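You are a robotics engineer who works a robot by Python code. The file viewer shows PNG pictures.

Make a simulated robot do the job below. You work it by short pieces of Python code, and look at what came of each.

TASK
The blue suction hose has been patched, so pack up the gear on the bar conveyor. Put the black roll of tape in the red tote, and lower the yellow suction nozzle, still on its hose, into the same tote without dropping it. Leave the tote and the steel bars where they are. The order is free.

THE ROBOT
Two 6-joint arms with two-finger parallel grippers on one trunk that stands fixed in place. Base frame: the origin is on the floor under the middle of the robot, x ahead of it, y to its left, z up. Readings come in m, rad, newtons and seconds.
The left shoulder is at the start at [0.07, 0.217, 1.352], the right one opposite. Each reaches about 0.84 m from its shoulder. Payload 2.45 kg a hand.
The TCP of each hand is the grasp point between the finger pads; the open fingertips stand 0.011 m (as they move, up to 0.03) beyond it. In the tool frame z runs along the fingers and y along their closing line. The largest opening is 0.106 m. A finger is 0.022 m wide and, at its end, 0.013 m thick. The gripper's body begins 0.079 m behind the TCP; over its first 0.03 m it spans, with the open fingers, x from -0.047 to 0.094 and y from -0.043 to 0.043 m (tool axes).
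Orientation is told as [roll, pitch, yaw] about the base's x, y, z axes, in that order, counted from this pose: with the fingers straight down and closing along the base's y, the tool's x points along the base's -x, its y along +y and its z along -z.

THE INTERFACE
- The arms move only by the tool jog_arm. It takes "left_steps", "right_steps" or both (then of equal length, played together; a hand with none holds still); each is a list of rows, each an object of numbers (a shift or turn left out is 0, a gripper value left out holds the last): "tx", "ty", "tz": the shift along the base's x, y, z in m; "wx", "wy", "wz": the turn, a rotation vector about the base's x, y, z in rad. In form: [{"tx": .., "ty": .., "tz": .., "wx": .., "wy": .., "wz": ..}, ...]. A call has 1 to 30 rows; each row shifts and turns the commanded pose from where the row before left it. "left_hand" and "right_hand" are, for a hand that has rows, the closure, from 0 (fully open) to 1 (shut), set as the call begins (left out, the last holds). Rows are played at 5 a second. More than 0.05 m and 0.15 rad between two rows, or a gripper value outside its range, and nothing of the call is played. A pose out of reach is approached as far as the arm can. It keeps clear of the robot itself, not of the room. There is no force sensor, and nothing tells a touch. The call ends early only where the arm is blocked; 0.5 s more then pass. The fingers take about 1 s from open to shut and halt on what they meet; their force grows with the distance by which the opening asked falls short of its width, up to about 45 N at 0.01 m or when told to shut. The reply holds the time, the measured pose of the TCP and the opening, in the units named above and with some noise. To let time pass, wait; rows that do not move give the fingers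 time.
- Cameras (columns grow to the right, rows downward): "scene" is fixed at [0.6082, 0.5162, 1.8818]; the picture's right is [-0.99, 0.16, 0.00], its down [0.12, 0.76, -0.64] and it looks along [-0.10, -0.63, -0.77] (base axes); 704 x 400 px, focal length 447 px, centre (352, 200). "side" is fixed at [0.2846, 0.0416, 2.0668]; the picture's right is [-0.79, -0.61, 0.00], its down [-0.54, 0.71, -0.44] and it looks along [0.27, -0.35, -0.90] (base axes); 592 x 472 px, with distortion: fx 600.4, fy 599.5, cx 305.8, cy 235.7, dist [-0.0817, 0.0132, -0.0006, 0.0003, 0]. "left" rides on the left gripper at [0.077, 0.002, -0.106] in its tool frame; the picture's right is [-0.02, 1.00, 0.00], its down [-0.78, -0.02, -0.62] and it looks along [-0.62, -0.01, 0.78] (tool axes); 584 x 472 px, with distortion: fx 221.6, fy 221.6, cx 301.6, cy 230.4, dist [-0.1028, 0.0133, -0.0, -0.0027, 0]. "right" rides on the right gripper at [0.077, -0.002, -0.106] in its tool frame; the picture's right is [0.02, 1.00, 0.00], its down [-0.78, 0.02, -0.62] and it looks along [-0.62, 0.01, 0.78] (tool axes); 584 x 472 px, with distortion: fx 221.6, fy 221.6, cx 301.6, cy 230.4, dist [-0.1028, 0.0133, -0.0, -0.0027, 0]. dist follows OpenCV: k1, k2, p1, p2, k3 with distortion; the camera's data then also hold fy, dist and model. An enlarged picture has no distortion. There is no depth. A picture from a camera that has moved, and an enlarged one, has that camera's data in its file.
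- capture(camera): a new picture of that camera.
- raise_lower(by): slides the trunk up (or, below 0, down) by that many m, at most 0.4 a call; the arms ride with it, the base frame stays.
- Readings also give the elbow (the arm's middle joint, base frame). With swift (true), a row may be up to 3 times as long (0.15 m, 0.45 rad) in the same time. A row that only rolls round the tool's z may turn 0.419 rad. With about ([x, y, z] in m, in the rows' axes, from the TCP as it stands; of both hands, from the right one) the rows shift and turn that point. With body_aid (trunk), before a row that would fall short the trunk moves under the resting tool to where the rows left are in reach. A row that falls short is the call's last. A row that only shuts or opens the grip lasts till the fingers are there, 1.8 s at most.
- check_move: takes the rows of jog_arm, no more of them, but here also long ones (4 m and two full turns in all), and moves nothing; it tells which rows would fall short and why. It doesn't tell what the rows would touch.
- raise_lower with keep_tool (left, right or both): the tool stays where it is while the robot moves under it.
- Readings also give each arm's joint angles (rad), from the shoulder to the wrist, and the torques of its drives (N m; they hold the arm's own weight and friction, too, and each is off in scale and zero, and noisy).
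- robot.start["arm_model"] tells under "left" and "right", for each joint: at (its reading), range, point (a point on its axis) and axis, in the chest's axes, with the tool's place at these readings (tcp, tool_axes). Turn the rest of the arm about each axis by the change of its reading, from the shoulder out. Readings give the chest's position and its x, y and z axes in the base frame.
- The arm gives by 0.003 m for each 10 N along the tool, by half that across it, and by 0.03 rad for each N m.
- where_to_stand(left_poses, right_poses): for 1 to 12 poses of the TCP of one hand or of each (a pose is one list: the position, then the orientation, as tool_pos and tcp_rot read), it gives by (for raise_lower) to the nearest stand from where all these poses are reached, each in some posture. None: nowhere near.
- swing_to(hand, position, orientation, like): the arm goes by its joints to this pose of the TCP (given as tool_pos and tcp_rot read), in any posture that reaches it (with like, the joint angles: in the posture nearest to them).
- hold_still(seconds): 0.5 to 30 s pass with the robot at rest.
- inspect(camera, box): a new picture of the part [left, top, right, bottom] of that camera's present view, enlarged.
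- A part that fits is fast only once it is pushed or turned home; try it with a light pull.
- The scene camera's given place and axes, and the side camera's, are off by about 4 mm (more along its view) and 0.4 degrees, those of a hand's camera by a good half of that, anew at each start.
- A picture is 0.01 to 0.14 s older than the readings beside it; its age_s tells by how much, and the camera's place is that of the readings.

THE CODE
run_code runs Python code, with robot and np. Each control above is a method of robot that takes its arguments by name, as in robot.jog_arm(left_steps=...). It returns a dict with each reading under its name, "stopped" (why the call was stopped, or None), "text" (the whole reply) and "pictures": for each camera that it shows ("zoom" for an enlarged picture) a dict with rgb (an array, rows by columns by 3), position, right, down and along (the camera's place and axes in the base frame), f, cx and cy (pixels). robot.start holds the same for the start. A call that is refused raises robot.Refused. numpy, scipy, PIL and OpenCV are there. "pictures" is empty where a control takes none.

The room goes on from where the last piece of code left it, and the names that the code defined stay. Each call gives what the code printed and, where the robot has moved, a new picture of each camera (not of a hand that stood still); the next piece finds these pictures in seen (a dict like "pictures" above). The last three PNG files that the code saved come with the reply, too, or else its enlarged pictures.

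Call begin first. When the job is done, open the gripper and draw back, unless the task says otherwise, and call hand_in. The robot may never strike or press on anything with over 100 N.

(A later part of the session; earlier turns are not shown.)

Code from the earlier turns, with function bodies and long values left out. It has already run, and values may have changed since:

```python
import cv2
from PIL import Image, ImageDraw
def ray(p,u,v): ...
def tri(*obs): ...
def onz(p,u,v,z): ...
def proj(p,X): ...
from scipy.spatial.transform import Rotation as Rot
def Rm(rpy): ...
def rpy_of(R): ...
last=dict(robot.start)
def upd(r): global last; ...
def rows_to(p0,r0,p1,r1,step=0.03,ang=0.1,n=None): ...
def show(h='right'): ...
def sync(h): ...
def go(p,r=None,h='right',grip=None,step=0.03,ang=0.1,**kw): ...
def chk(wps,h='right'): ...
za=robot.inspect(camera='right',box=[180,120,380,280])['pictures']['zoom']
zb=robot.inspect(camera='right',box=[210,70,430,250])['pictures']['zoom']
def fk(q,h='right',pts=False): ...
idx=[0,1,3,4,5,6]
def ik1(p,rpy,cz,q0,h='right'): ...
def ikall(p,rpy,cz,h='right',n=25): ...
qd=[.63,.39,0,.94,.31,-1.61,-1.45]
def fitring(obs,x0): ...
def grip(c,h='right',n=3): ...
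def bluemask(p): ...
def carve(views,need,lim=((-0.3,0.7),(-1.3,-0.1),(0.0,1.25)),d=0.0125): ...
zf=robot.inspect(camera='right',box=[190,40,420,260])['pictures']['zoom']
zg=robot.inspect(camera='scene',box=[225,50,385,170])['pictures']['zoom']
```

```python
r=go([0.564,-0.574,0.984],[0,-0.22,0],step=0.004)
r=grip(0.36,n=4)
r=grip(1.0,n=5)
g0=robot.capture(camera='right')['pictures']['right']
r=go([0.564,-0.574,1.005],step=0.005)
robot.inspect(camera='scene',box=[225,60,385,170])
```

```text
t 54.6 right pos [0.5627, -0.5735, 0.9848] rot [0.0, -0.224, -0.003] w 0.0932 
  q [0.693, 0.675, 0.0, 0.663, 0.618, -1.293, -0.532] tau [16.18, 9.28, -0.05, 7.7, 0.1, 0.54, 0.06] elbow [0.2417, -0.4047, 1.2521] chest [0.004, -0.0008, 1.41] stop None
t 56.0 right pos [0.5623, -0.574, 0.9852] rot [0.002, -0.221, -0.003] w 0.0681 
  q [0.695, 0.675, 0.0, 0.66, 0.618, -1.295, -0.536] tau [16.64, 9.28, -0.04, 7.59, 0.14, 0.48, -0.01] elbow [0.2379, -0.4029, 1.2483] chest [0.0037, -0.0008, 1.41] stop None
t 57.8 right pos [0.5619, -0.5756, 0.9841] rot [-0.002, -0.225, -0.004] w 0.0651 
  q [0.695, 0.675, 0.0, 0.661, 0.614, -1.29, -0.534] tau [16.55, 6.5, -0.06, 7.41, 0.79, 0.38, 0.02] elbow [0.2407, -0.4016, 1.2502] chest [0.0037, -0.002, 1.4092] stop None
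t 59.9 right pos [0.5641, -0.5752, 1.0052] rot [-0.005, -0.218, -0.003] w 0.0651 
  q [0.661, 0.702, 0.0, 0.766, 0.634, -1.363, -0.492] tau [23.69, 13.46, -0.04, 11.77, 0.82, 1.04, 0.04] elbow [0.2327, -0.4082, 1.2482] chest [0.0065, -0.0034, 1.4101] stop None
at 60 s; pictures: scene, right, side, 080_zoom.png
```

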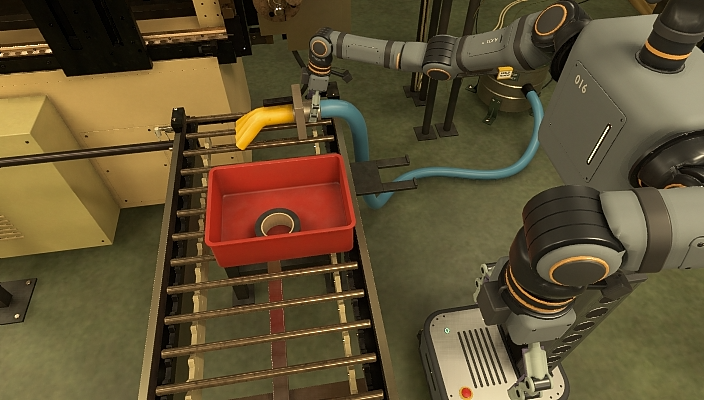

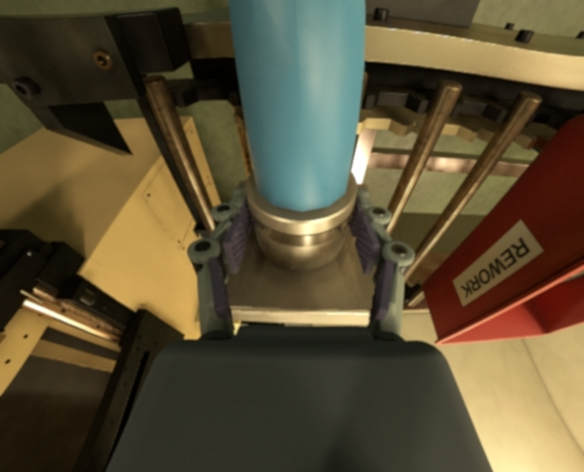

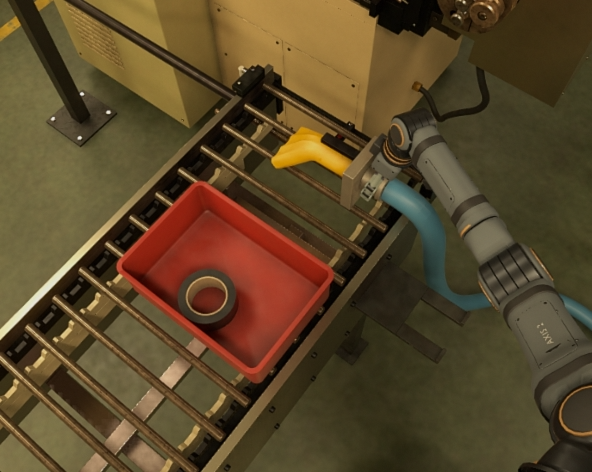

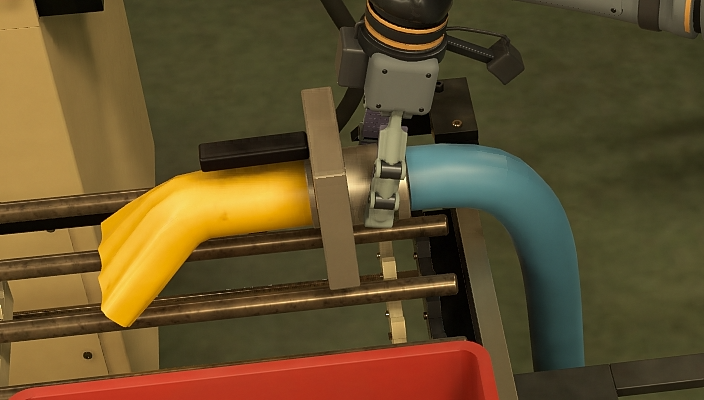

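```python
def jac(q,h='right'):
    x,T=fk(q,h);J=[]
    for i in idx:
        q2=np.array(q,float);q2[i]+=1e-5;x2,T2=fk(q2,h)
        J.append(np.r_[(x2-x),Rot.from_matrix(T2@T.T).as_rotvec()]/1e-5)
    return np.array(J).T
def avg_tau(n=4):
    T=[]
    for _ in range(n):
        upd(robot.hold_still(seconds=0.5));T.append(last['right_joint torques'])
    return np.mean(T,0)
t1=avg_tau();print(t1)
q=last['right_joint angles'];J=jac(q)
t0=np.array([16.3,9.6,0,7.6,0.1,0.52,0.02])
print('wrench applied by the arm',np.linalg.solve(J.T,(t1-t0)[idx]).round(2))
print(J.round(2))
zh=robot.inspect(camera='side',box=[250,100,450,270])
robot.inspect(camera='scene',box=[225,60,385,170])
```

```text
[23.7425 12.92   -0.085  11.555   0.75    1.13    0.0275]
wrench applied by the arm [ 7.85 -4.89 11.58  1.34  1.37  0.29]
[[ 0.4  -0.22  0.27  0.1   0.19  0.  ]
 [ 0.   -0.62  0.07  0.19 -0.1   0.  ]
 [ 0.49  0.28  0.32  0.02  0.04  0.  ]
 [ 0.   -0.79 -0.4   0.89 -0.46  0.23]
 [-1.   -0.   -0.76 -0.46 -0.88 -0.01]
 [ 0.   -0.61  0.51 -0.01 -0.1  -0.97]]
at 62 s; pictures: scene, side, 086_zoom.png, 087_zoom.png
```

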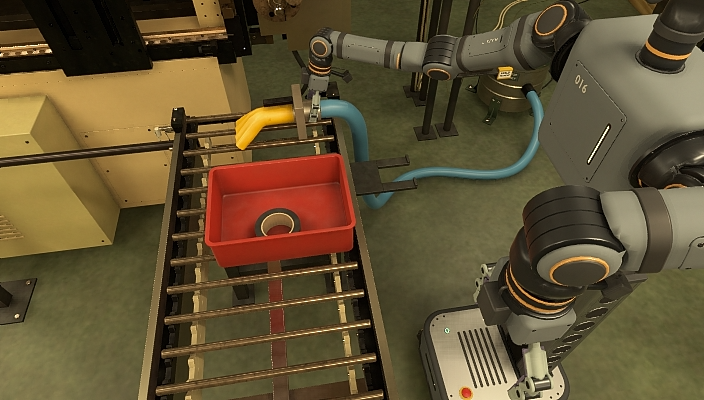

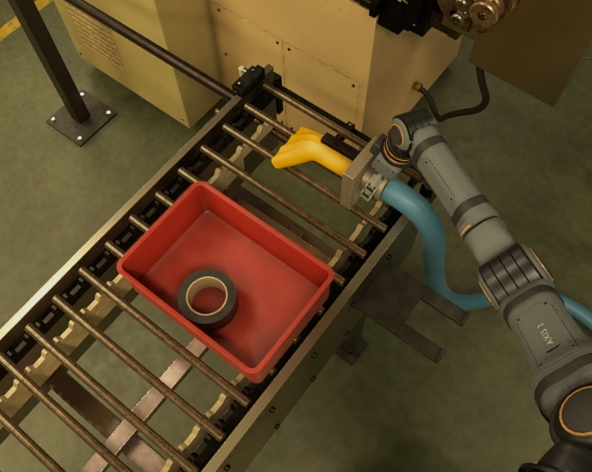

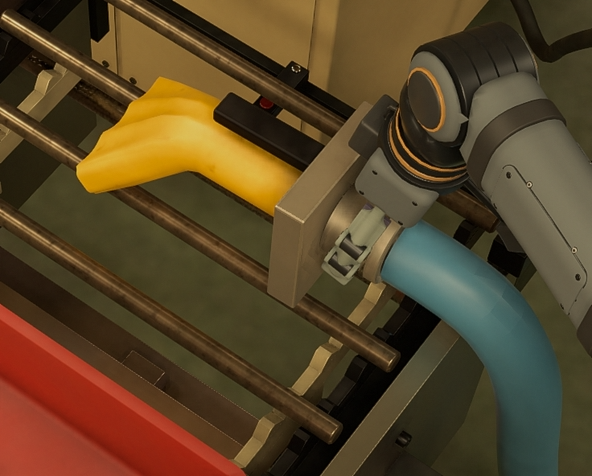

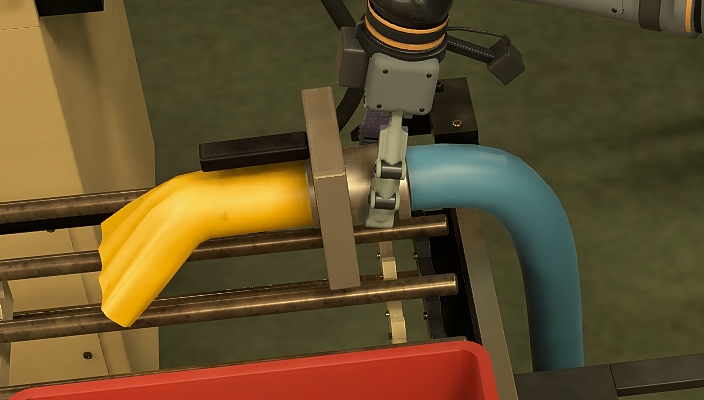

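```python
r=go([0.562,-0.574,1.025],step=0.004)
robot.inspect(camera='scene',box=[225,50,385,160])
r=go([0.560,-0.574,1.045],step=0.004)
robot.inspect(camera='scene',box=[225,50,385,160])
robot.inspect(camera='side',box=[250,100,450,270])
```

```text
t 63.7 right pos [0.5613, -0.5753, 1.0235] rot [0.007, -0.219, -0.002] w 0.0651 
  q [0.641, 0.728, 0.0, 0.843, 0.667, -1.419, -0.464] tau [24.24, 14.07, -0.13, 11.94, 0.83, 1.22, 0.11] elbow [0.2268, -0.4163, 1.2476] chest [0.0064, -0.0034, 1.4101] stop None
t 65.3 right pos [0.5598, -0.5738, 1.0433] rot [0.003, -0.224, -0.006] w 0.0651 
  q [0.62, 0.757, 0.0, 0.92, 0.693, -1.466, -0.426] tau [23.92, 14.33, -0.19, 11.69, 0.78, 1.42, 0.08] elbow [0.2213, -0.4206, 1.2503] chest [0.0064, -0.0035, 1.4101] stop None
at 66 s; pictures: scene, right, side, 090_zoom.png, 092_zoom.png, 093_zoom.png
```

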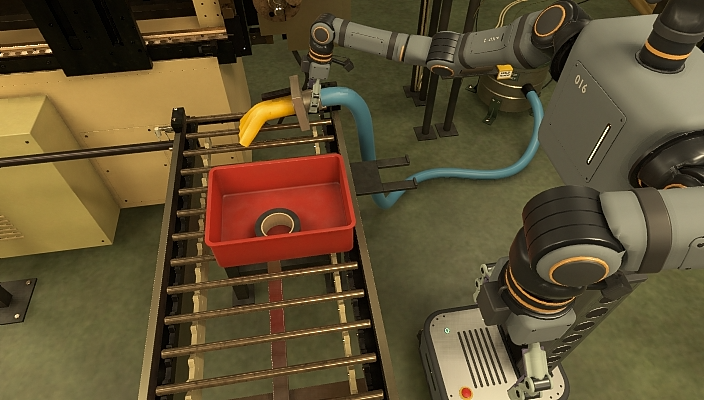

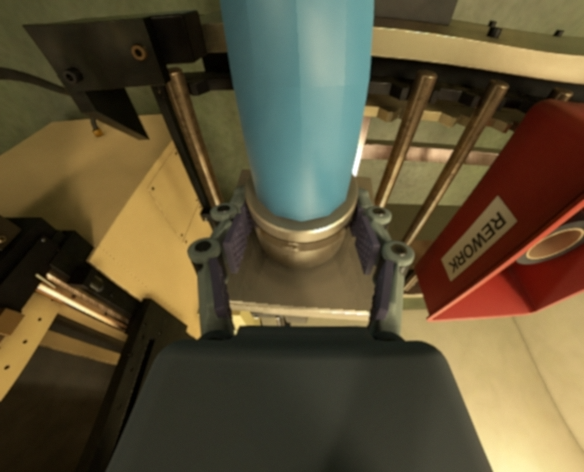

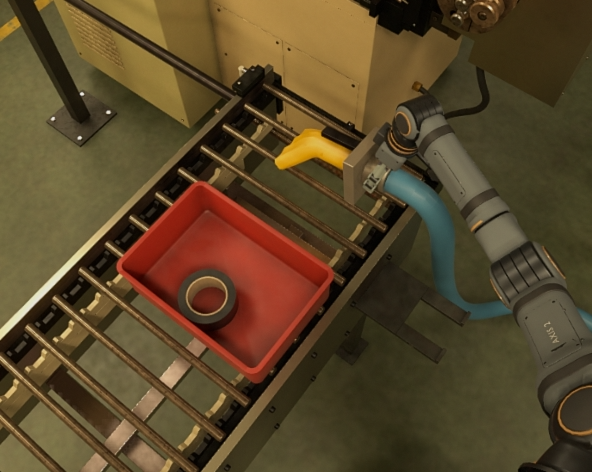

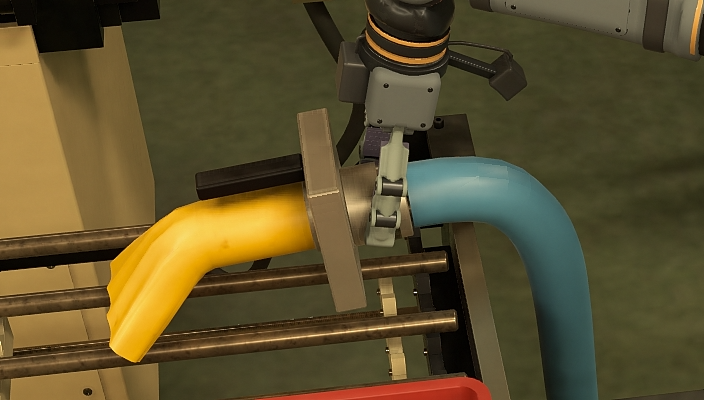

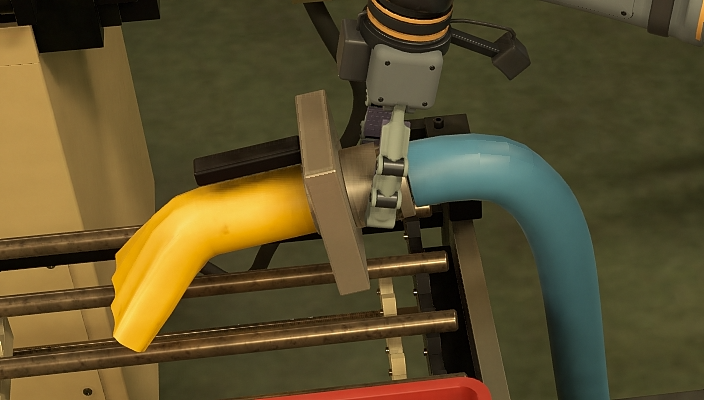

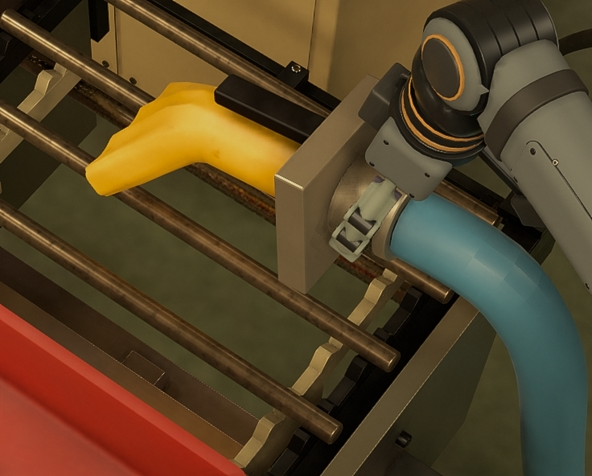

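```python
a0=robot.capture(camera='right')['pictures']['right']
r=go([0.558,-0.574,1.075],step=0.004)
a1=robot.capture(camera='right')['pictures']['right']
upd(robot.hold_still(seconds=2))
a2=robot.capture(camera='right')['pictures']['right']
show()
zi=robot.inspect(camera='scene',box=[225,50,385,160])['pictures']['zoom']
zj=robot.inspect(camera='side',box=[250,100,450,270])['pictures']['zoom']
Image.fromarray(np.hstack([cv2.resize(a['rgb'][150:340,190:420],None,fx=2,fy=2) for a in (a0,a1,a2)])).save('cmp.png')
Image.fromarray(zi['rgb']).save('zi.png');Image.fromarray(zj['rgb']).save('zj.png')
```

```text
t 67.6 right pos [0.5564, -0.5746, 1.0753] rot [0.004, -0.224, -0.006] w 0.0645 
  q [0.618, 0.794, 0.0, 0.997, 0.723, -1.539, -0.393] tau [24.72, 14.57, -0.01, 11.43, 0.63, 1.51, 0.1] elbow [0.2142, -0.4278, 1.2567] chest [0.0064, -0.0036, 1.4101] stop None
t 69.6 right pos [0.5564, -0.5748, 1.0751] rot [0.004, -0.224, -0.006] w 0.0645 
  q [0.618, 0.794, 0.0, 0.997, 0.723, -1.539, -0.393] tau [24.38, 14.35, -0.07, 11.55, 0.68, 1.5, 0.1] elbow [0.2142, -0.4278, 1.2567] chest [0.0065, -0.0036, 1.4101] stop None
at 70 s; pictures: scene, right, side, cmp.png, zi.png, zj.png
```

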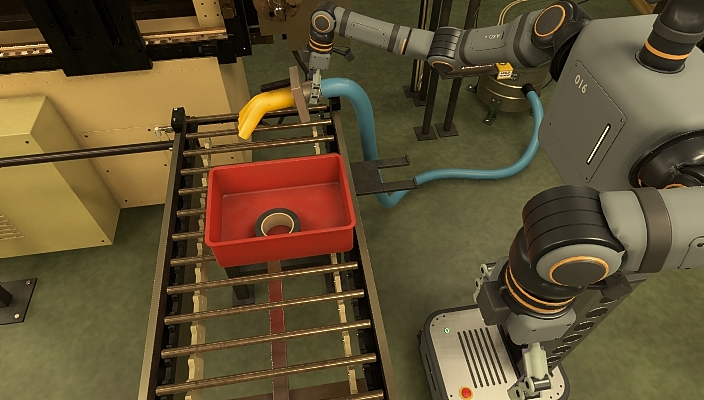

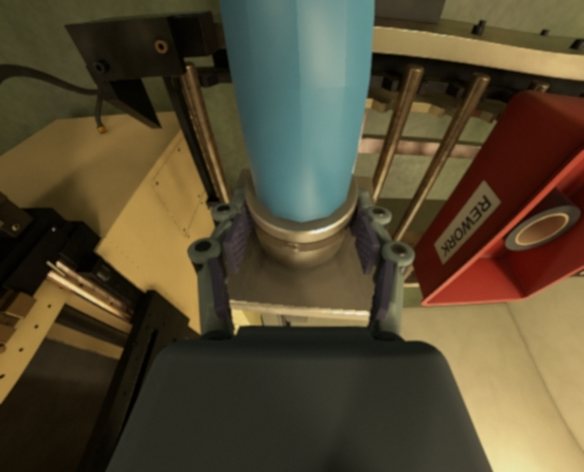

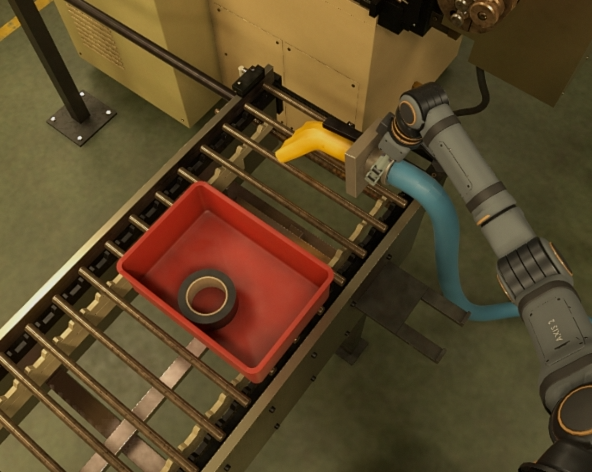

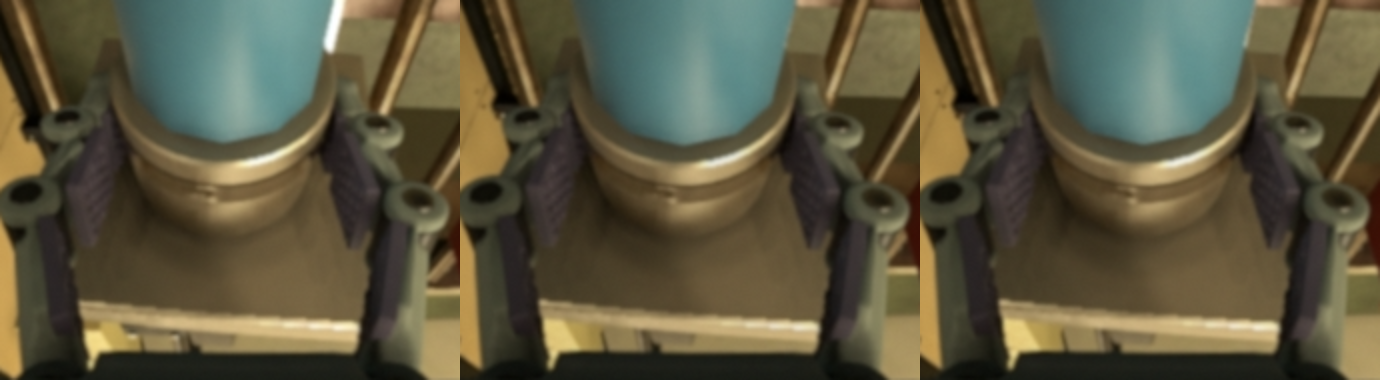

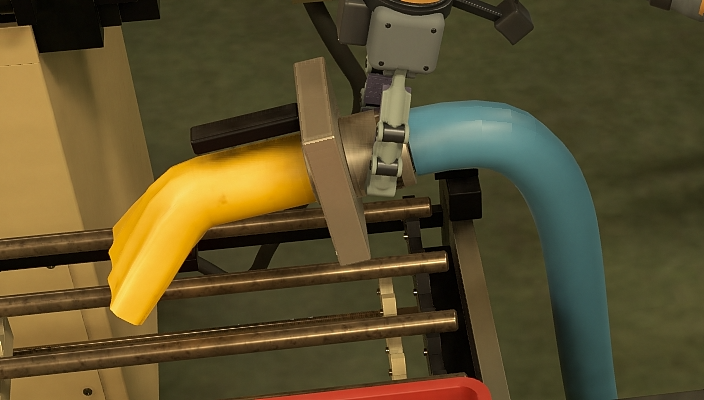

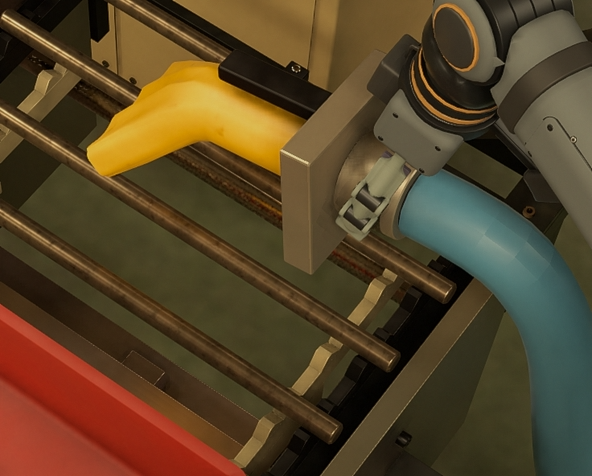

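```python
chk([([0.54,-0.56,1.18],[0,-0.26,0])])
r=go([0.54,-0.56,1.18],[0,-0.26,0],step=0.008)
def hosemap(cams=('scene','side','left'),need=2):
    vs=[robot.capture(camera=c)['pictures'][c] for c in cams]
    V=carve(vs,need,lim=((0.0,0.7),(-1.0,-0.1),(0.3,1.3)),d=0.01)
    for z in np.arange(0.3,1.3,0.05):
        s=V[(V[:,2]>=z-1e-6)&(V[:,2]<z+.05-1e-6)]
        if len(s): print(round(z,2),len(s),np.median(s,0).round(3),s.min(0).round(2),s.max(0).round(2))
hosemap()
zi=robot.inspect(camera='scene',box=[225,30,445,230])['pictures']['zoom']
zj=robot.inspect(camera='side',box=[250,80,550,380])['pictures']['zoom']
```

```text
every row is in reach
t 72.9 right pos [0.5388, -0.5604, 1.18] rot [0.004, -0.264, 0.001] w 0.0645 
  q [0.579, 0.967, 0.0, 1.292, 0.915, -1.717, -0.232] tau [23.22, 14.86, -0.02, 9.37, 0.45, 1.72, 0.04] elbow [0.1881, -0.4607, 1.2835] chest [0.005, -0.0037, 1.4085] stop None
0.3 293 [ 0.19 -0.73  0.32] [ 0.04 -0.81  0.3 ] [ 0.27 -0.67  0.34]
0.35 215 [ 0.22 -0.7   0.37] [ 0.11 -0.76  0.35] [ 0.28 -0.64  0.39]
0.4 194 [ 0.23 -0.67  0.42] [ 0.15 -0.75  0.4 ] [ 0.29 -0.59  0.44]
0.45 182 [ 0.24 -0.63  0.47] [ 0.21 -0.72  0.45] [ 0.29 -0.56  0.49]
0.5 161 [ 0.25 -0.58  0.52] [ 0.22 -0.75  0.5 ] [ 0.32 -0.52  0.54]
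0.55 235 [ 0.27 -0.57  0.57] [ 0.23 -0.75  0.55] [ 0.33 -0.48  0.59]
0.6 232 [ 0.28 -0.62  0.62] [ 0.24 -0.76  0.6 ] [ 0.35 -0.44  0.64]
0.65 213 [ 0.29 -0.58  0.67] [ 0.25 -0.74  0.65] [ 0.35 -0.4   0.69]
0.7 213 [ 0.31 -0.56  0.72] [ 0.26 -0.7   0.7 ] [ 0.35 -0.37  0.74]
0.75 214 [ 0.32 -0.59  0.77] [ 0.27 -0.68  0.75] [ 0.35 -0.33  0.79]
0.8 206 [ 0.33 -0.59  0.82] [ 0.28 -0.66  0.8 ] [ 0.36 -0.3   0.84]
0.85 172 [ 0.35 -0.59  0.87] [ 0.28 -0.66  0.85] [ 0.37 -0.28  0.89]
0.9 163 [ 0.35 -0.58  0.92] [ 0.3  -0.65  0.9 ] [ 0.37 -0.26  0.94]
0.95 187 [ 0.36 -0.57  0.97] [ 0.3  -0.65  0.95] [ 0.38 -0.2   0.99]
1.0 196 [ 0.365 -0.56   1.02 ] [ 0.31 -0.64  1.  ] [ 0.39 -0.16  1.04]
1.05 184 [ 0.38 -0.56  1.07] [ 0.31 -0.63  1.05] [ 0.4  -0.15  1.09]
1.1 238 [ 0.395 -0.56   1.12 ] [ 0.32 -0.63  1.1 ] [ 0.49 -0.11  1.14]
1.15 245 [ 0.42 -0.55  1.17] [ 0.38 -0.6   1.15] [ 0.5  -0.49  1.19]
1.2 130 [ 0.46 -0.52  1.21] [ 0.4  -0.57  1.2 ] [ 0.5  -0.49  1.24]
1.25 11 [ 0.48 -0.49  1.25] [ 0.45 -0.5   1.25] [ 0.49 -0.48  1.26]
at 74 s; pictures: scene, right, side, 108_zoom.png, 109_zoom.png
```

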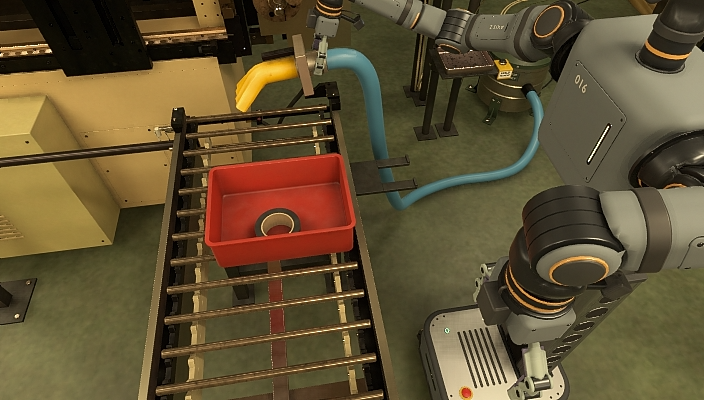

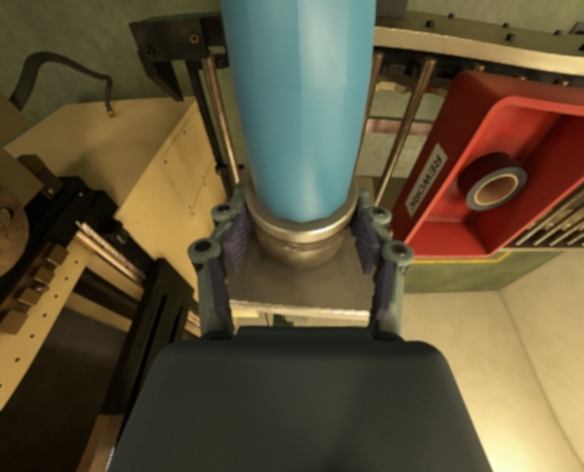

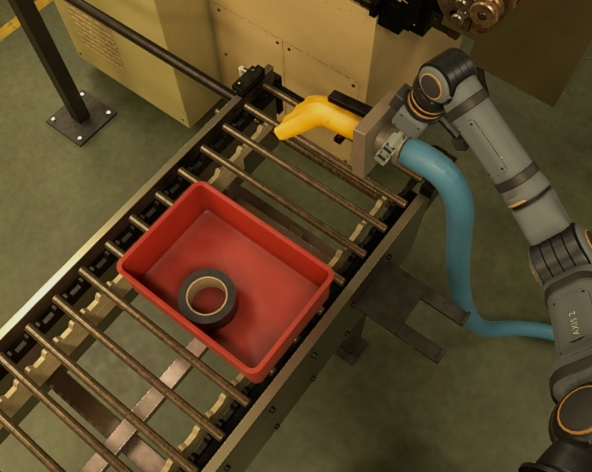

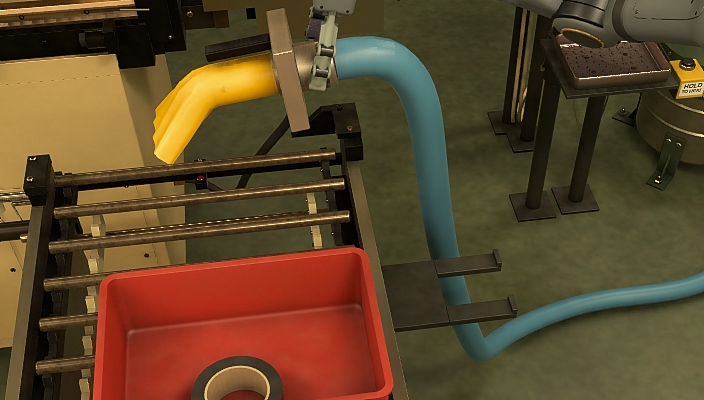

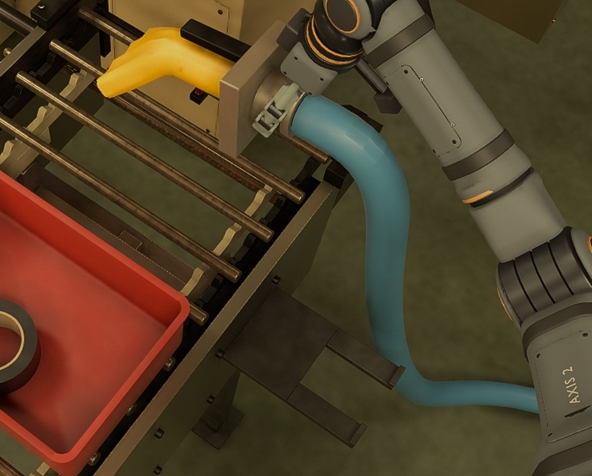

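```python
Rn=Rm(last['right_tcp_rot']);pn=np.array(last['right_tool_pos'])
tip=tri((zi,168,164),(zj,106,97));print('tip +y corner',tip,tip[0]-pn)
print('flange bottom near +y',tri((zi,310,128),(zj,236,157)),'top near +y',tri((zi,294,50),(zj,238,90)))
r=upd(robot.raise_lower(by=0.04,keep_tool='right'));show();sync('left')
for p,rp in [([0.59,-0.46,1.175],[0,-0.34,0.05]),([0.60,-0.36,1.17],[0,-0.36,0.12]),([0.60,-0.266,1.17],[0,-0.36,0.15]),([0.60,-0.266,1.05],[0,-0.26,0.15]),([0.60,-0.266,1.01],[0,-0.22,0.15])]:
    print(ik1(p,rp,1.45,qd))
chk([([0.59,-0.46,1.175],[0,-0.34,0.05]),([0.60,-0.36,1.17],[0,-0.36,0.12]),([0.60,-0.266,1.17],[0,-0.36,0.15]),([0.60,-0.266,1.05],[0,-0.26,0.15]),([0.60,-0.266,1.01],[0,-0.22,0.15])])
```

```text
tip +y corner (array([ 0.7471, -0.4792,  1.096 ]), [0.0015, 0.0015]) [ 0.2083  0.0812 -0.084 ]
flange bottom near +y (array([ 0.5529, -0.4844,  1.1306]), [0.0017, 0.0017]) top near +y (array([ 0.5649, -0.4875,  1.2494]), [0.0017, 0.0017])
t 75.4 right pos [0.5386, -0.5596, 1.1792] rot [0.006, -0.26, 0.001] w 0.0645 
  q [0.504, 0.948, 0.0, 1.274, 0.913, -1.634, -0.241] tau [23.05, 16.51, -0.12, 9.91, 0.59, 1.68, 0.06] elbow [0.1782, -0.4566, 1.3095] chest [0.006, -0.003, 1.4492] stop None
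(array([ 0.55961194,  0.69193715,  0.        ,  1.38125915,  0.69082112,
       -1.64742521, -0.16669288]), np.float64(7.645691480741547e-09))
(array([ 0.53091076,  0.4745884 ,  0.        ,  1.54921311,  0.5158476 ,
       -1.72694864, -0.11566052]), np.float64(1.0341572345249043e-08))
(array([ 0.52495219,  0.20358171,  0.        ,  1.6503741 ,  0.2615458 ,
       -1.81791735, -0.11052558]), np.float64(1.6859957467891416e-14))
(array([ 0.4552172 ,  0.1507755 ,  0.        ,  1.38889115,  0.18641706,
       -1.59173357, -0.17142751]), np.float64(1.6580523617347421e-09))
(array([ 0.46813168,  0.13304109,  0.        ,  1.25317959,  0.1619308 ,
       -1.50956565, -0.19001471]), np.float64(3.541163792906192e-08))
every row is in reach
at 75 s; pictures: scene, left, side
```

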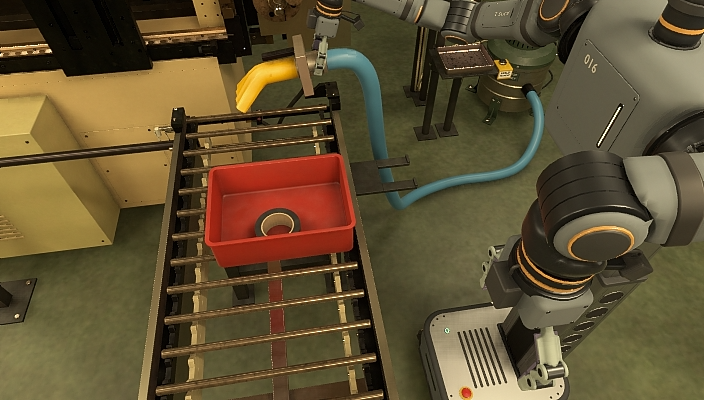

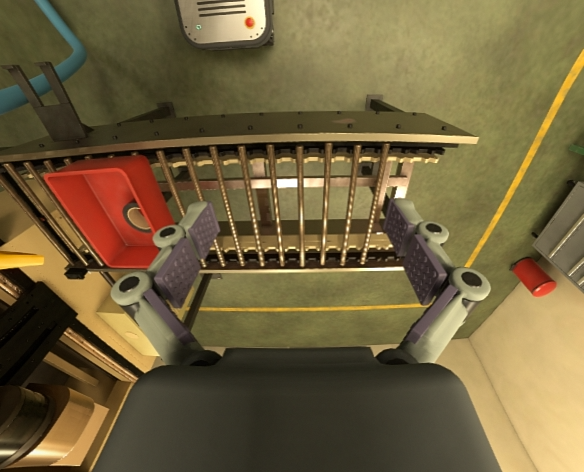

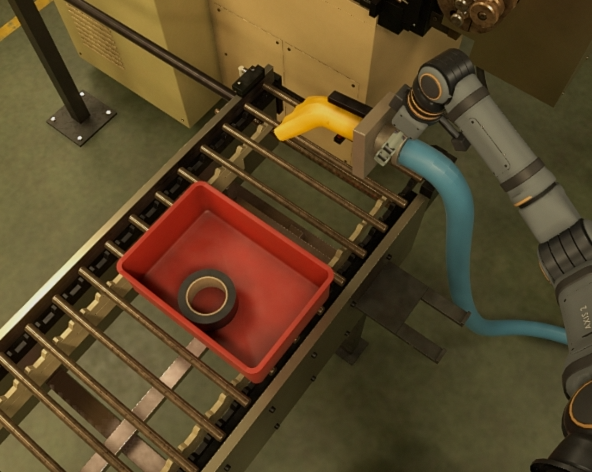

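```python
r=go([0.59,-0.47,1.175],[0,-0.32,0.05],step=0.01)
r=go([0.595,-0.39,1.17],[0,-0.33,0.10],step=0.008)
zi=robot.inspect(camera='scene',box=[205,40,445,240])['pictures']['zoom']
zl=robot.inspect(camera='left',box=[0,0,180,240])['pictures']['zoom']
```

```text
t 78.8 right pos [0.5875, -0.4708, 1.1756] rot [0.006, -0.323, 0.048] w 0.0645 
  q [0.56, 0.723, 0.0, 1.386, 0.724, -1.667, -0.168] tau [25.15, 11.04, 0.0, 11.83, 0.43, 2.2, 0.14] elbow [0.2149, -0.4124, 1.2738] chest [0.0066, -0.0026, 1.4486] stop None
t 81.4 right pos [0.5908, -0.3883, 1.1698] rot [-0.002, -0.331, 0.1] w 0.0645 
  q [0.525, 0.557, 0.0, 1.548, 0.583, -1.744, -0.105] tau [26.76, 7.32, -0.18, 12.14, 0.53, 2.27, 0.2] elbow [0.2225, -0.3735, 1.2432] chest [0.0066, -0.0017, 1.4485] stop None
at 81 s; pictures: scene, right, side, 116_zoom.png, 117_zoom.png
```

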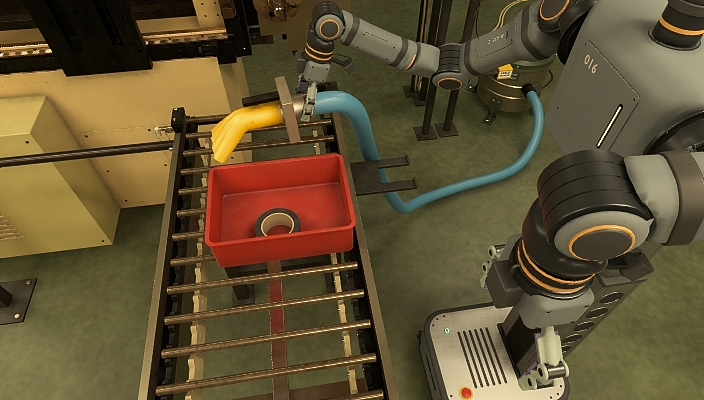

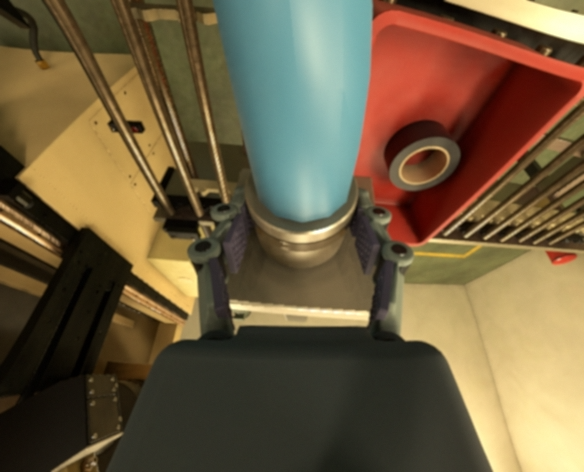

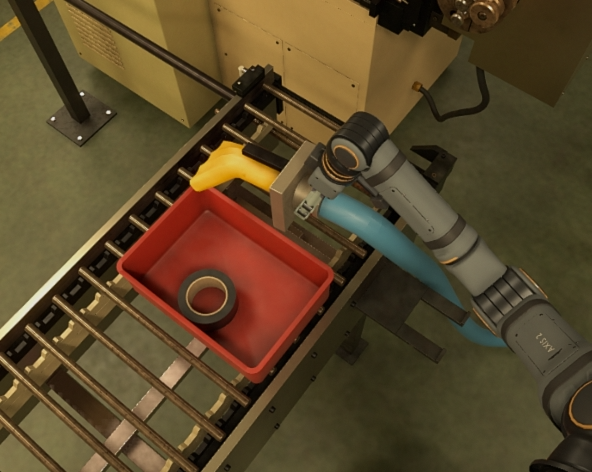

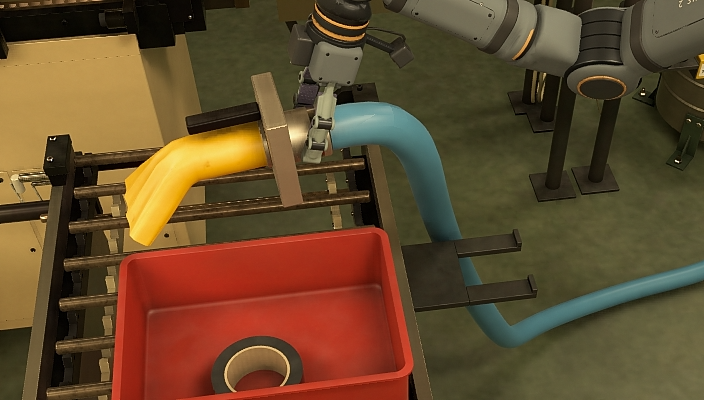

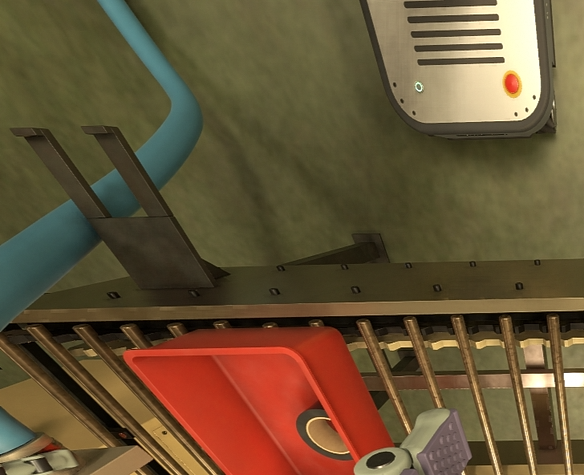

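```python
for p,rp in [([0.595,-0.35,1.16],[0,-0.33,0.12]),([0.593,-0.31,1.155],[0,-0.33,0.13]),([0.59,-0.268,1.15],[0,-0.33,0.14])]:
    r=go(p,rp,step=0.007)
    if last['right_joint torques'][0]>33 or abs(last['right_gripper_width']-0.0645)>0.003: break
zi=robot.inspect(camera='scene',box=[185,70,445,280])['pictures']['zoom']
zj=robot.inspect(camera='side',box=[110,150,390,390])['pictures']['zoom']
zl=robot.inspect(camera='left',box=[0,0,180,280])['pictures']['zoom']
```

```text
t 83.1 right pos [0.5926, -0.3493, 1.1599] rot [-0.005, -0.331, 0.128] w 0.0645 
  q [0.503, 0.447, 0.0, 1.602, 0.483, -1.768, -0.099] tau [26.48, 5.08, -0.2, 12.84, 0.72, 2.33, 0.29] elbow [0.2243, -0.3453, 1.2279] chest [0.0065, -0.0016, 1.4485] stop None
t 84.7 right pos [0.5903, -0.308, 1.155] rot [-0.007, -0.332, 0.137] w 0.0645 
  q [0.485, 0.332, 0.0, 1.656, 0.372, -1.799, -0.093] tau [25.64, 3.55, -0.2, 13.09, 0.8, 2.43, 0.42] elbow [0.2292, -0.3141, 1.2148] chest [0.006, -0.0018, 1.4477] stop None
t 86.5 right pos [0.5885, -0.2662, 1.1501] rot [-0.007, -0.33, 0.153] w 0.0645 
  q [0.473, 0.202, 0.0, 1.691, 0.25, -1.829, -0.108] tau [25.66, 0.78, 0.06, 13.49, 0.98, 2.49, 0.46] elbow [0.2301, -0.2744, 1.2035] chest [0.0061, -0.0016, 1.4477] stop None
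at 87 s; pictures: scene, right, side, 122_zoom.png, 123_zoom.png, 124_zoom.png
```

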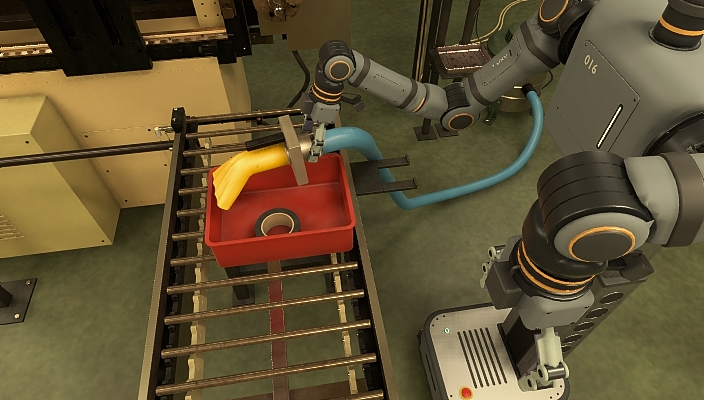

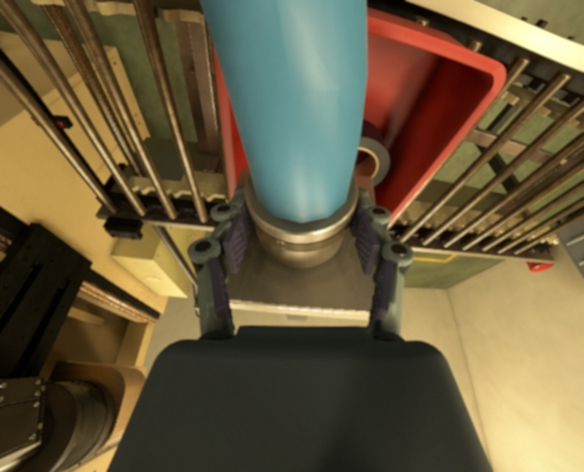

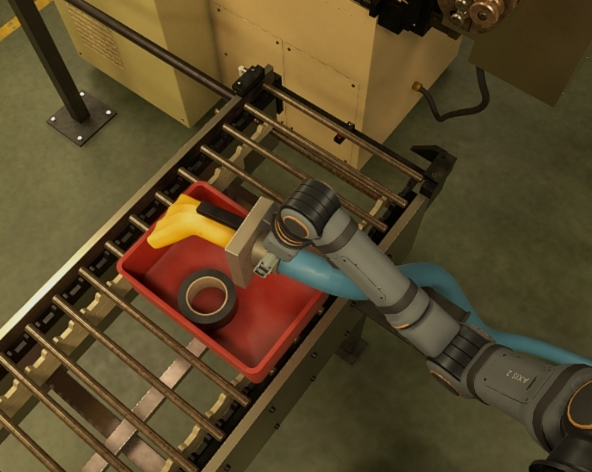

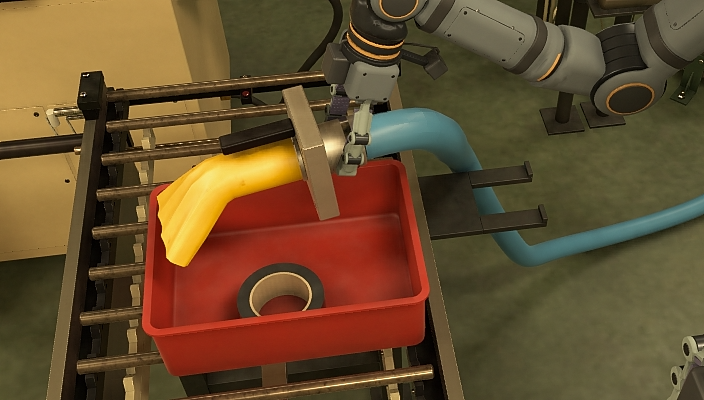

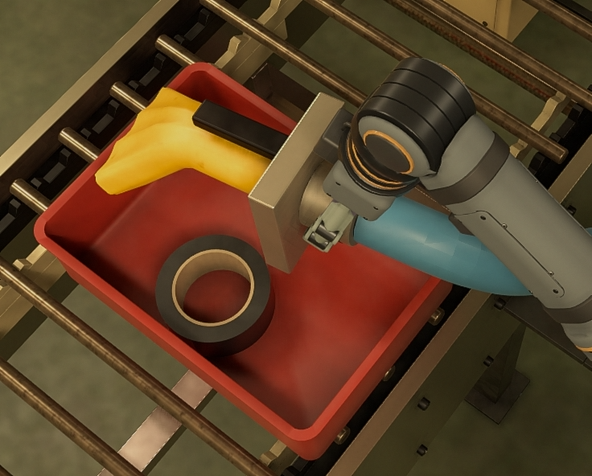

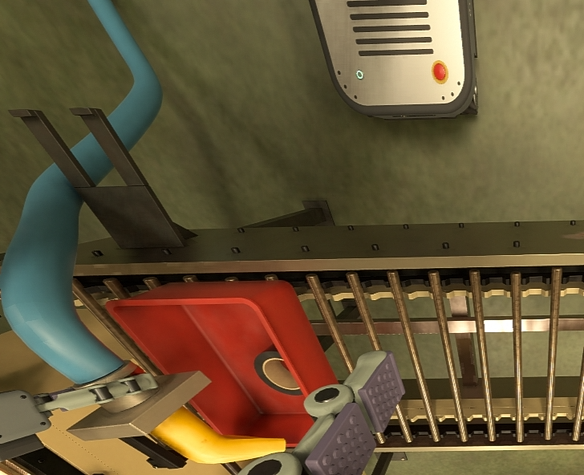

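```python
print('tcp',last['right_tool_pos'])
print('tip +y bottom',tri((zi,186,266),(zj,108,193)),'top',tri((zi,167,258),(zj,96,178)))
print('tip -y top',tri((zi,158,196),(zj,163,88)))
print('flange bottom near +y',tri((zi,339,215),(zj,290,272),(zl,211,381)))
print('flange top near +y',tri((zi,324,145),(zj,273,208)),'far +y',tri((zi,305,149),(zj,249,195)))
print('flange top near -y',tri((zi,301,86),(zj,344,100)),'far -y',tri((zi,282,90),(zj,321,93)))
print('tote far -y inner',tri((zi,160,190),(zj,204,70)),'far +y outer', tri((zi,144,330),(zj,36,230)),'near +y outer',tri((zi,428,295),(zj,308,444)))
print('tape',tri((zi,281,293),(zj,213,287)))
```

```text
tcp [0.5885, -0.2662, 1.1501]
tip +y bottom (array([ 0.7892, -0.1598,  1.0761]), [0.0009, 0.0009]) top (array([ 0.8062, -0.1632,  1.0882]), [0.0024, 0.0024])
tip -y top (array([ 0.8228, -0.2727,  1.0849]), [0.001, 0.001])
flange bottom near +y (array([ 0.6057, -0.192 ,  1.0927]), [0.0083, 0.0093, 0.0169])
flange top near +y (array([ 0.6072, -0.2037,  1.2077]), [0.0012, 0.0012]) far +y (array([ 0.6294, -0.2003,  1.2082]), [0.0016, 0.0016])
flange top near -y (array([ 0.6262, -0.3182,  1.2027]), [0.0014, 0.0014]) far -y (array([ 0.648 , -0.3129,  1.2024]), [0.0006, 0.0006])
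tote far -y inner (array([ 0.832 , -0.3301,  1.0366]), [0.0026, 0.0026]) far +y outer (array([ 0.8422, -0.0997,  1.0354]), [0.0036, 0.0036]) near +y outer (array([ 0.5016, -0.0985,  1.036 ]), [0.0006, 0.0006])
tape (array([ 0.6841, -0.1674,  0.9872]), [0.0011, 0.0011])
at 87 s; pictures: none, as the robot has not moved
```

```python
r=go([0.581,-0.265,1.135],[0,-0.26,0.13],step=0.006,ang=0.02)
r=go([0.583,-0.265,1.08],[0,-0.24,0.13],step=0.007)
zi=robot.inspect(camera='scene',box=[185,90,425,280])['pictures']['zoom']
zj=robot.inspect(camera='side',box=[110,150,390,390])['pictures']['zoom']
zl=robot.inspect(camera='left',box=[0,60,200,300])['pictures']['zoom']
```

```text
t 87.7 right pos [0.5802, -0.2626, 1.1356] rot [-0.008, -0.258, 0.136] w 0.0645 
  q [0.478, 0.173, 0.0, 1.656, 0.204, -1.871, -0.108] tau [24.86, 0.76, -0.06, 13.04, 0.77, 2.03, 0.4] elbow [0.2312, -0.2662, 1.2053] chest [0.0058, -0.0016, 1.4477] stop None
t 89.9 right pos [0.5812, -0.2621, 1.0813] rot [-0.004, -0.239, 0.138] w 0.0645 
  q [0.422, 0.152, 0.0, 1.56, 0.18, -1.74, -0.131] tau [24.95, 0.31, -0.07, 12.79, 0.57, 1.86, 0.34] elbow [0.2164, -0.2633, 1.1953] chest [0.006, -0.0009, 1.4487] stop None
at 90 s; pictures: scene, right, side, 128_zoom.png, 129_zoom.png, 130_zoom.png
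```

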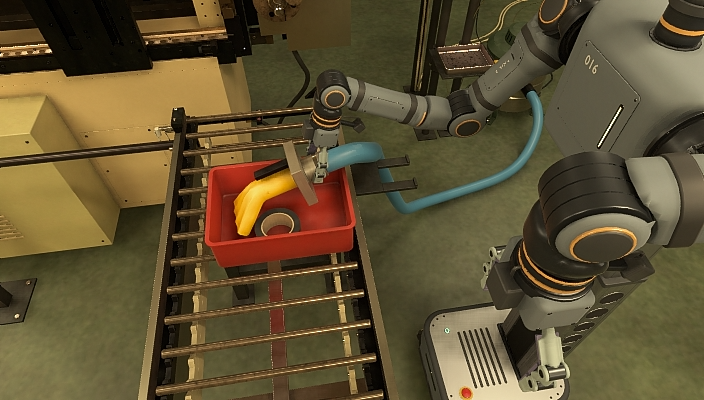

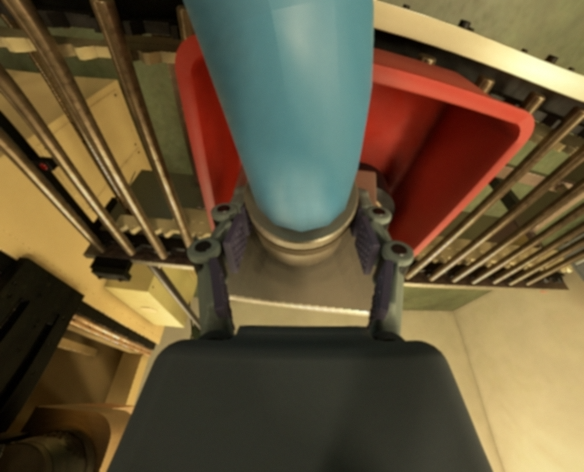

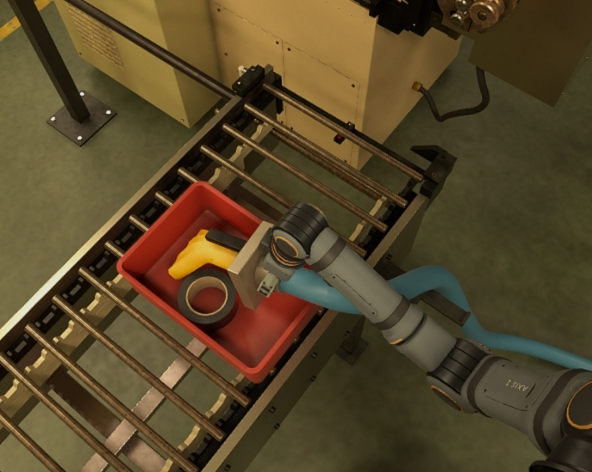

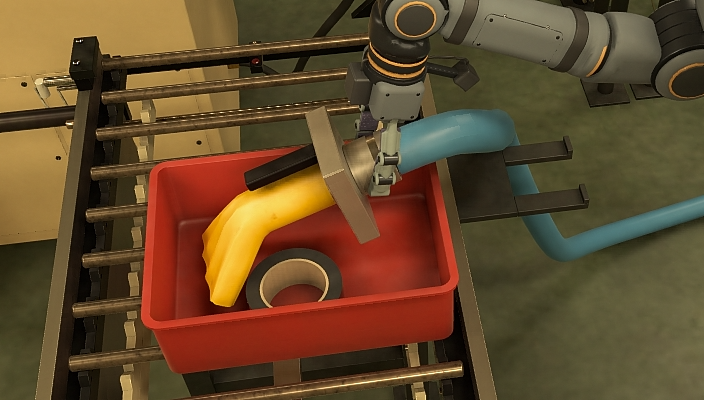

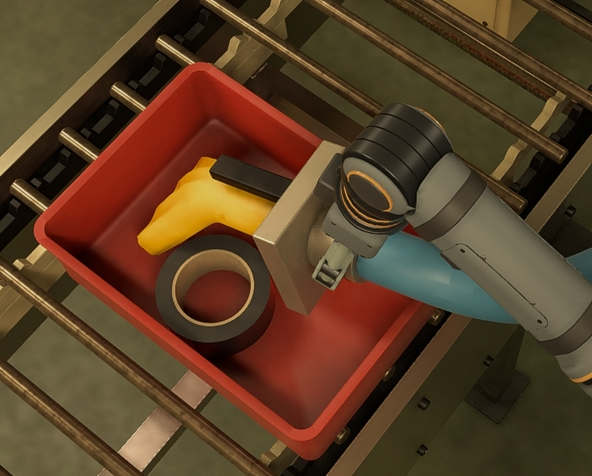

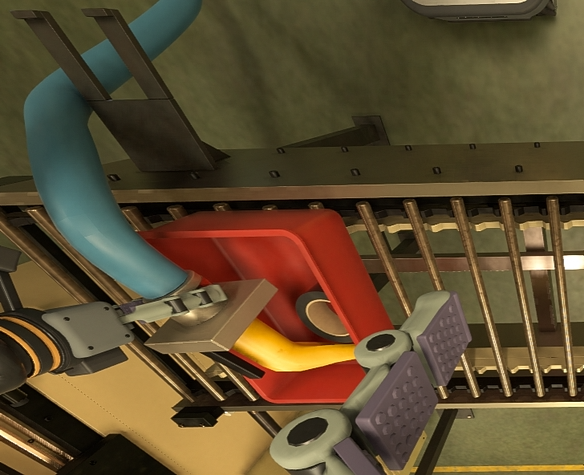

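```python
print('tcp',last['right_tool_pos'])
print('tip +y bottom',tri((zi,230,306),(zj,153,254)),'top',tri((zi,211,302),(zj,139,240)))
print('tip -y top',tri((zi,203,236),(zj,203,157)))
print('flange bottom near +y',tri((zi,379,235),(zj,306,315)))
print('flange top near +y',tri((zi,343,170),(zj,274,243)),'far +y',tri((zi,323,178),(zj,254,236)))
print('flange top near -y',tri((zi,324,106),(zj,345,148)),'far -y',tri((zi,305,112),(zj,324,141)))
print('floor corner',tri((zi,179,222),(zj,213,121)))
robot.inspect(camera='scene',box=[280,125,360,205])
```

```text
tcp [0.5812, -0.2621, 1.0813]
tip +y bottom (array([ 0.764 , -0.1614,  0.9645]), [0.0007, 0.0007]) top (array([ 0.7832, -0.163 ,  0.9736]), [0.0022, 0.0022])
tip -y top (array([ 0.7962, -0.2737,  0.9668]), [0.0004, 0.0004])
flange bottom near +y (array([ 0.5804, -0.1906,  1.0275]), [0.0006, 0.0006])
flange top near +y (array([ 0.6128, -0.2   ,  1.1345]), [0.001, 0.001]) far +y (array([ 0.6344, -0.1968,  1.1279]), [0.0002, 0.0002])
flange top near -y (array([ 0.6251, -0.3118,  1.1279]), [0.0002, 0.0002]) far -y (array([ 0.647 , -0.3076,  1.1248]), [0.0009, 0.0009])
floor corner (array([ 0.8301, -0.321 ,  0.9435]), [0.0026, 0.0026])
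at 90 s; pictures: 132_zoom.png
```

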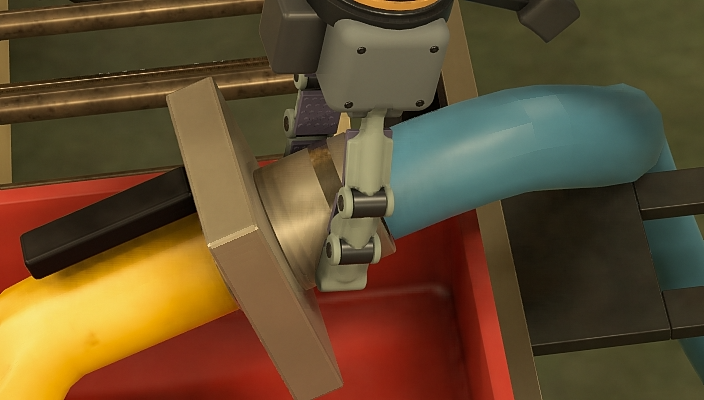

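```python
r=go([0.594,-0.267,1.072],[0,-0.26,0.13],step=0.004,ang=0.01)
for z in (1.064,1.056,1.048):
    r=go([0.594,-0.267,z],step=0.003)
zi=robot.inspect(camera='scene',box=[185,90,425,280])['pictures']['zoom']
zj=robot.inspect(camera='side',box=[110,150,390,390])['pictures']['zoom']
zk=robot.inspect(camera='scene',box=[280,125,380,215])['pictures']['zoom']
```

```text
t 91.2 right pos [0.5918, -0.2637, 1.0727] rot [0.0, -0.255, 0.141] w 0.0645 
  q [0.438, 0.157, 0.0, 1.504, 0.188, -1.686, -0.141] tau [24.42, 1.18, 0.03, 13.44, 0.78, 1.99, 0.37] elbow [0.2221, -0.2624, 1.1953] chest [0.0062, -0.001, 1.4486] stop None
t 92.2 right pos [0.5932, -0.2637, 1.0652] rot [-0.006, -0.269, 0.134] w 0.0645 
  q [0.424, 0.154, 0.0, 1.501, 0.183, -1.655, -0.138] tau [23.49, 0.36, -0.2, 11.92, 0.62, 1.66, 0.37] elbow [0.2143, -0.2601, 1.195] chest [0.0051, -0.0018, 1.4474] stop None
t 93.2 right pos [0.5927, -0.2641, 1.0593] rot [-0.009, -0.281, 0.137] w 0.0645 
  q [0.412, 0.154, 0.0, 1.492, 0.183, -1.625, -0.141] tau [21.19, 0.71, 0.1, 11.39, 0.71, 1.16, 0.43] elbow [0.2123, -0.2623, 1.1909] chest [0.0051, -0.0017, 1.4474] stop None
t 94.4 right pos [0.5925, -0.2638, 1.049] rot [-0.009, -0.281, 0.135] w 0.0645 
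  q [0.405, 0.148, 0.0, 1.473, 0.176, -1.599, -0.143] tau [21.11, 0.78, -0.04, 10.87, 0.85, 0.98, 0.36] elbow [0.2121, -0.2592, 1.1901] chest [0.0047, -0.0006, 1.4481] stop None
at 94 s; pictures: scene, right, side, 137_zoom.png, 138_zoom.png, 139_zoom.png
```

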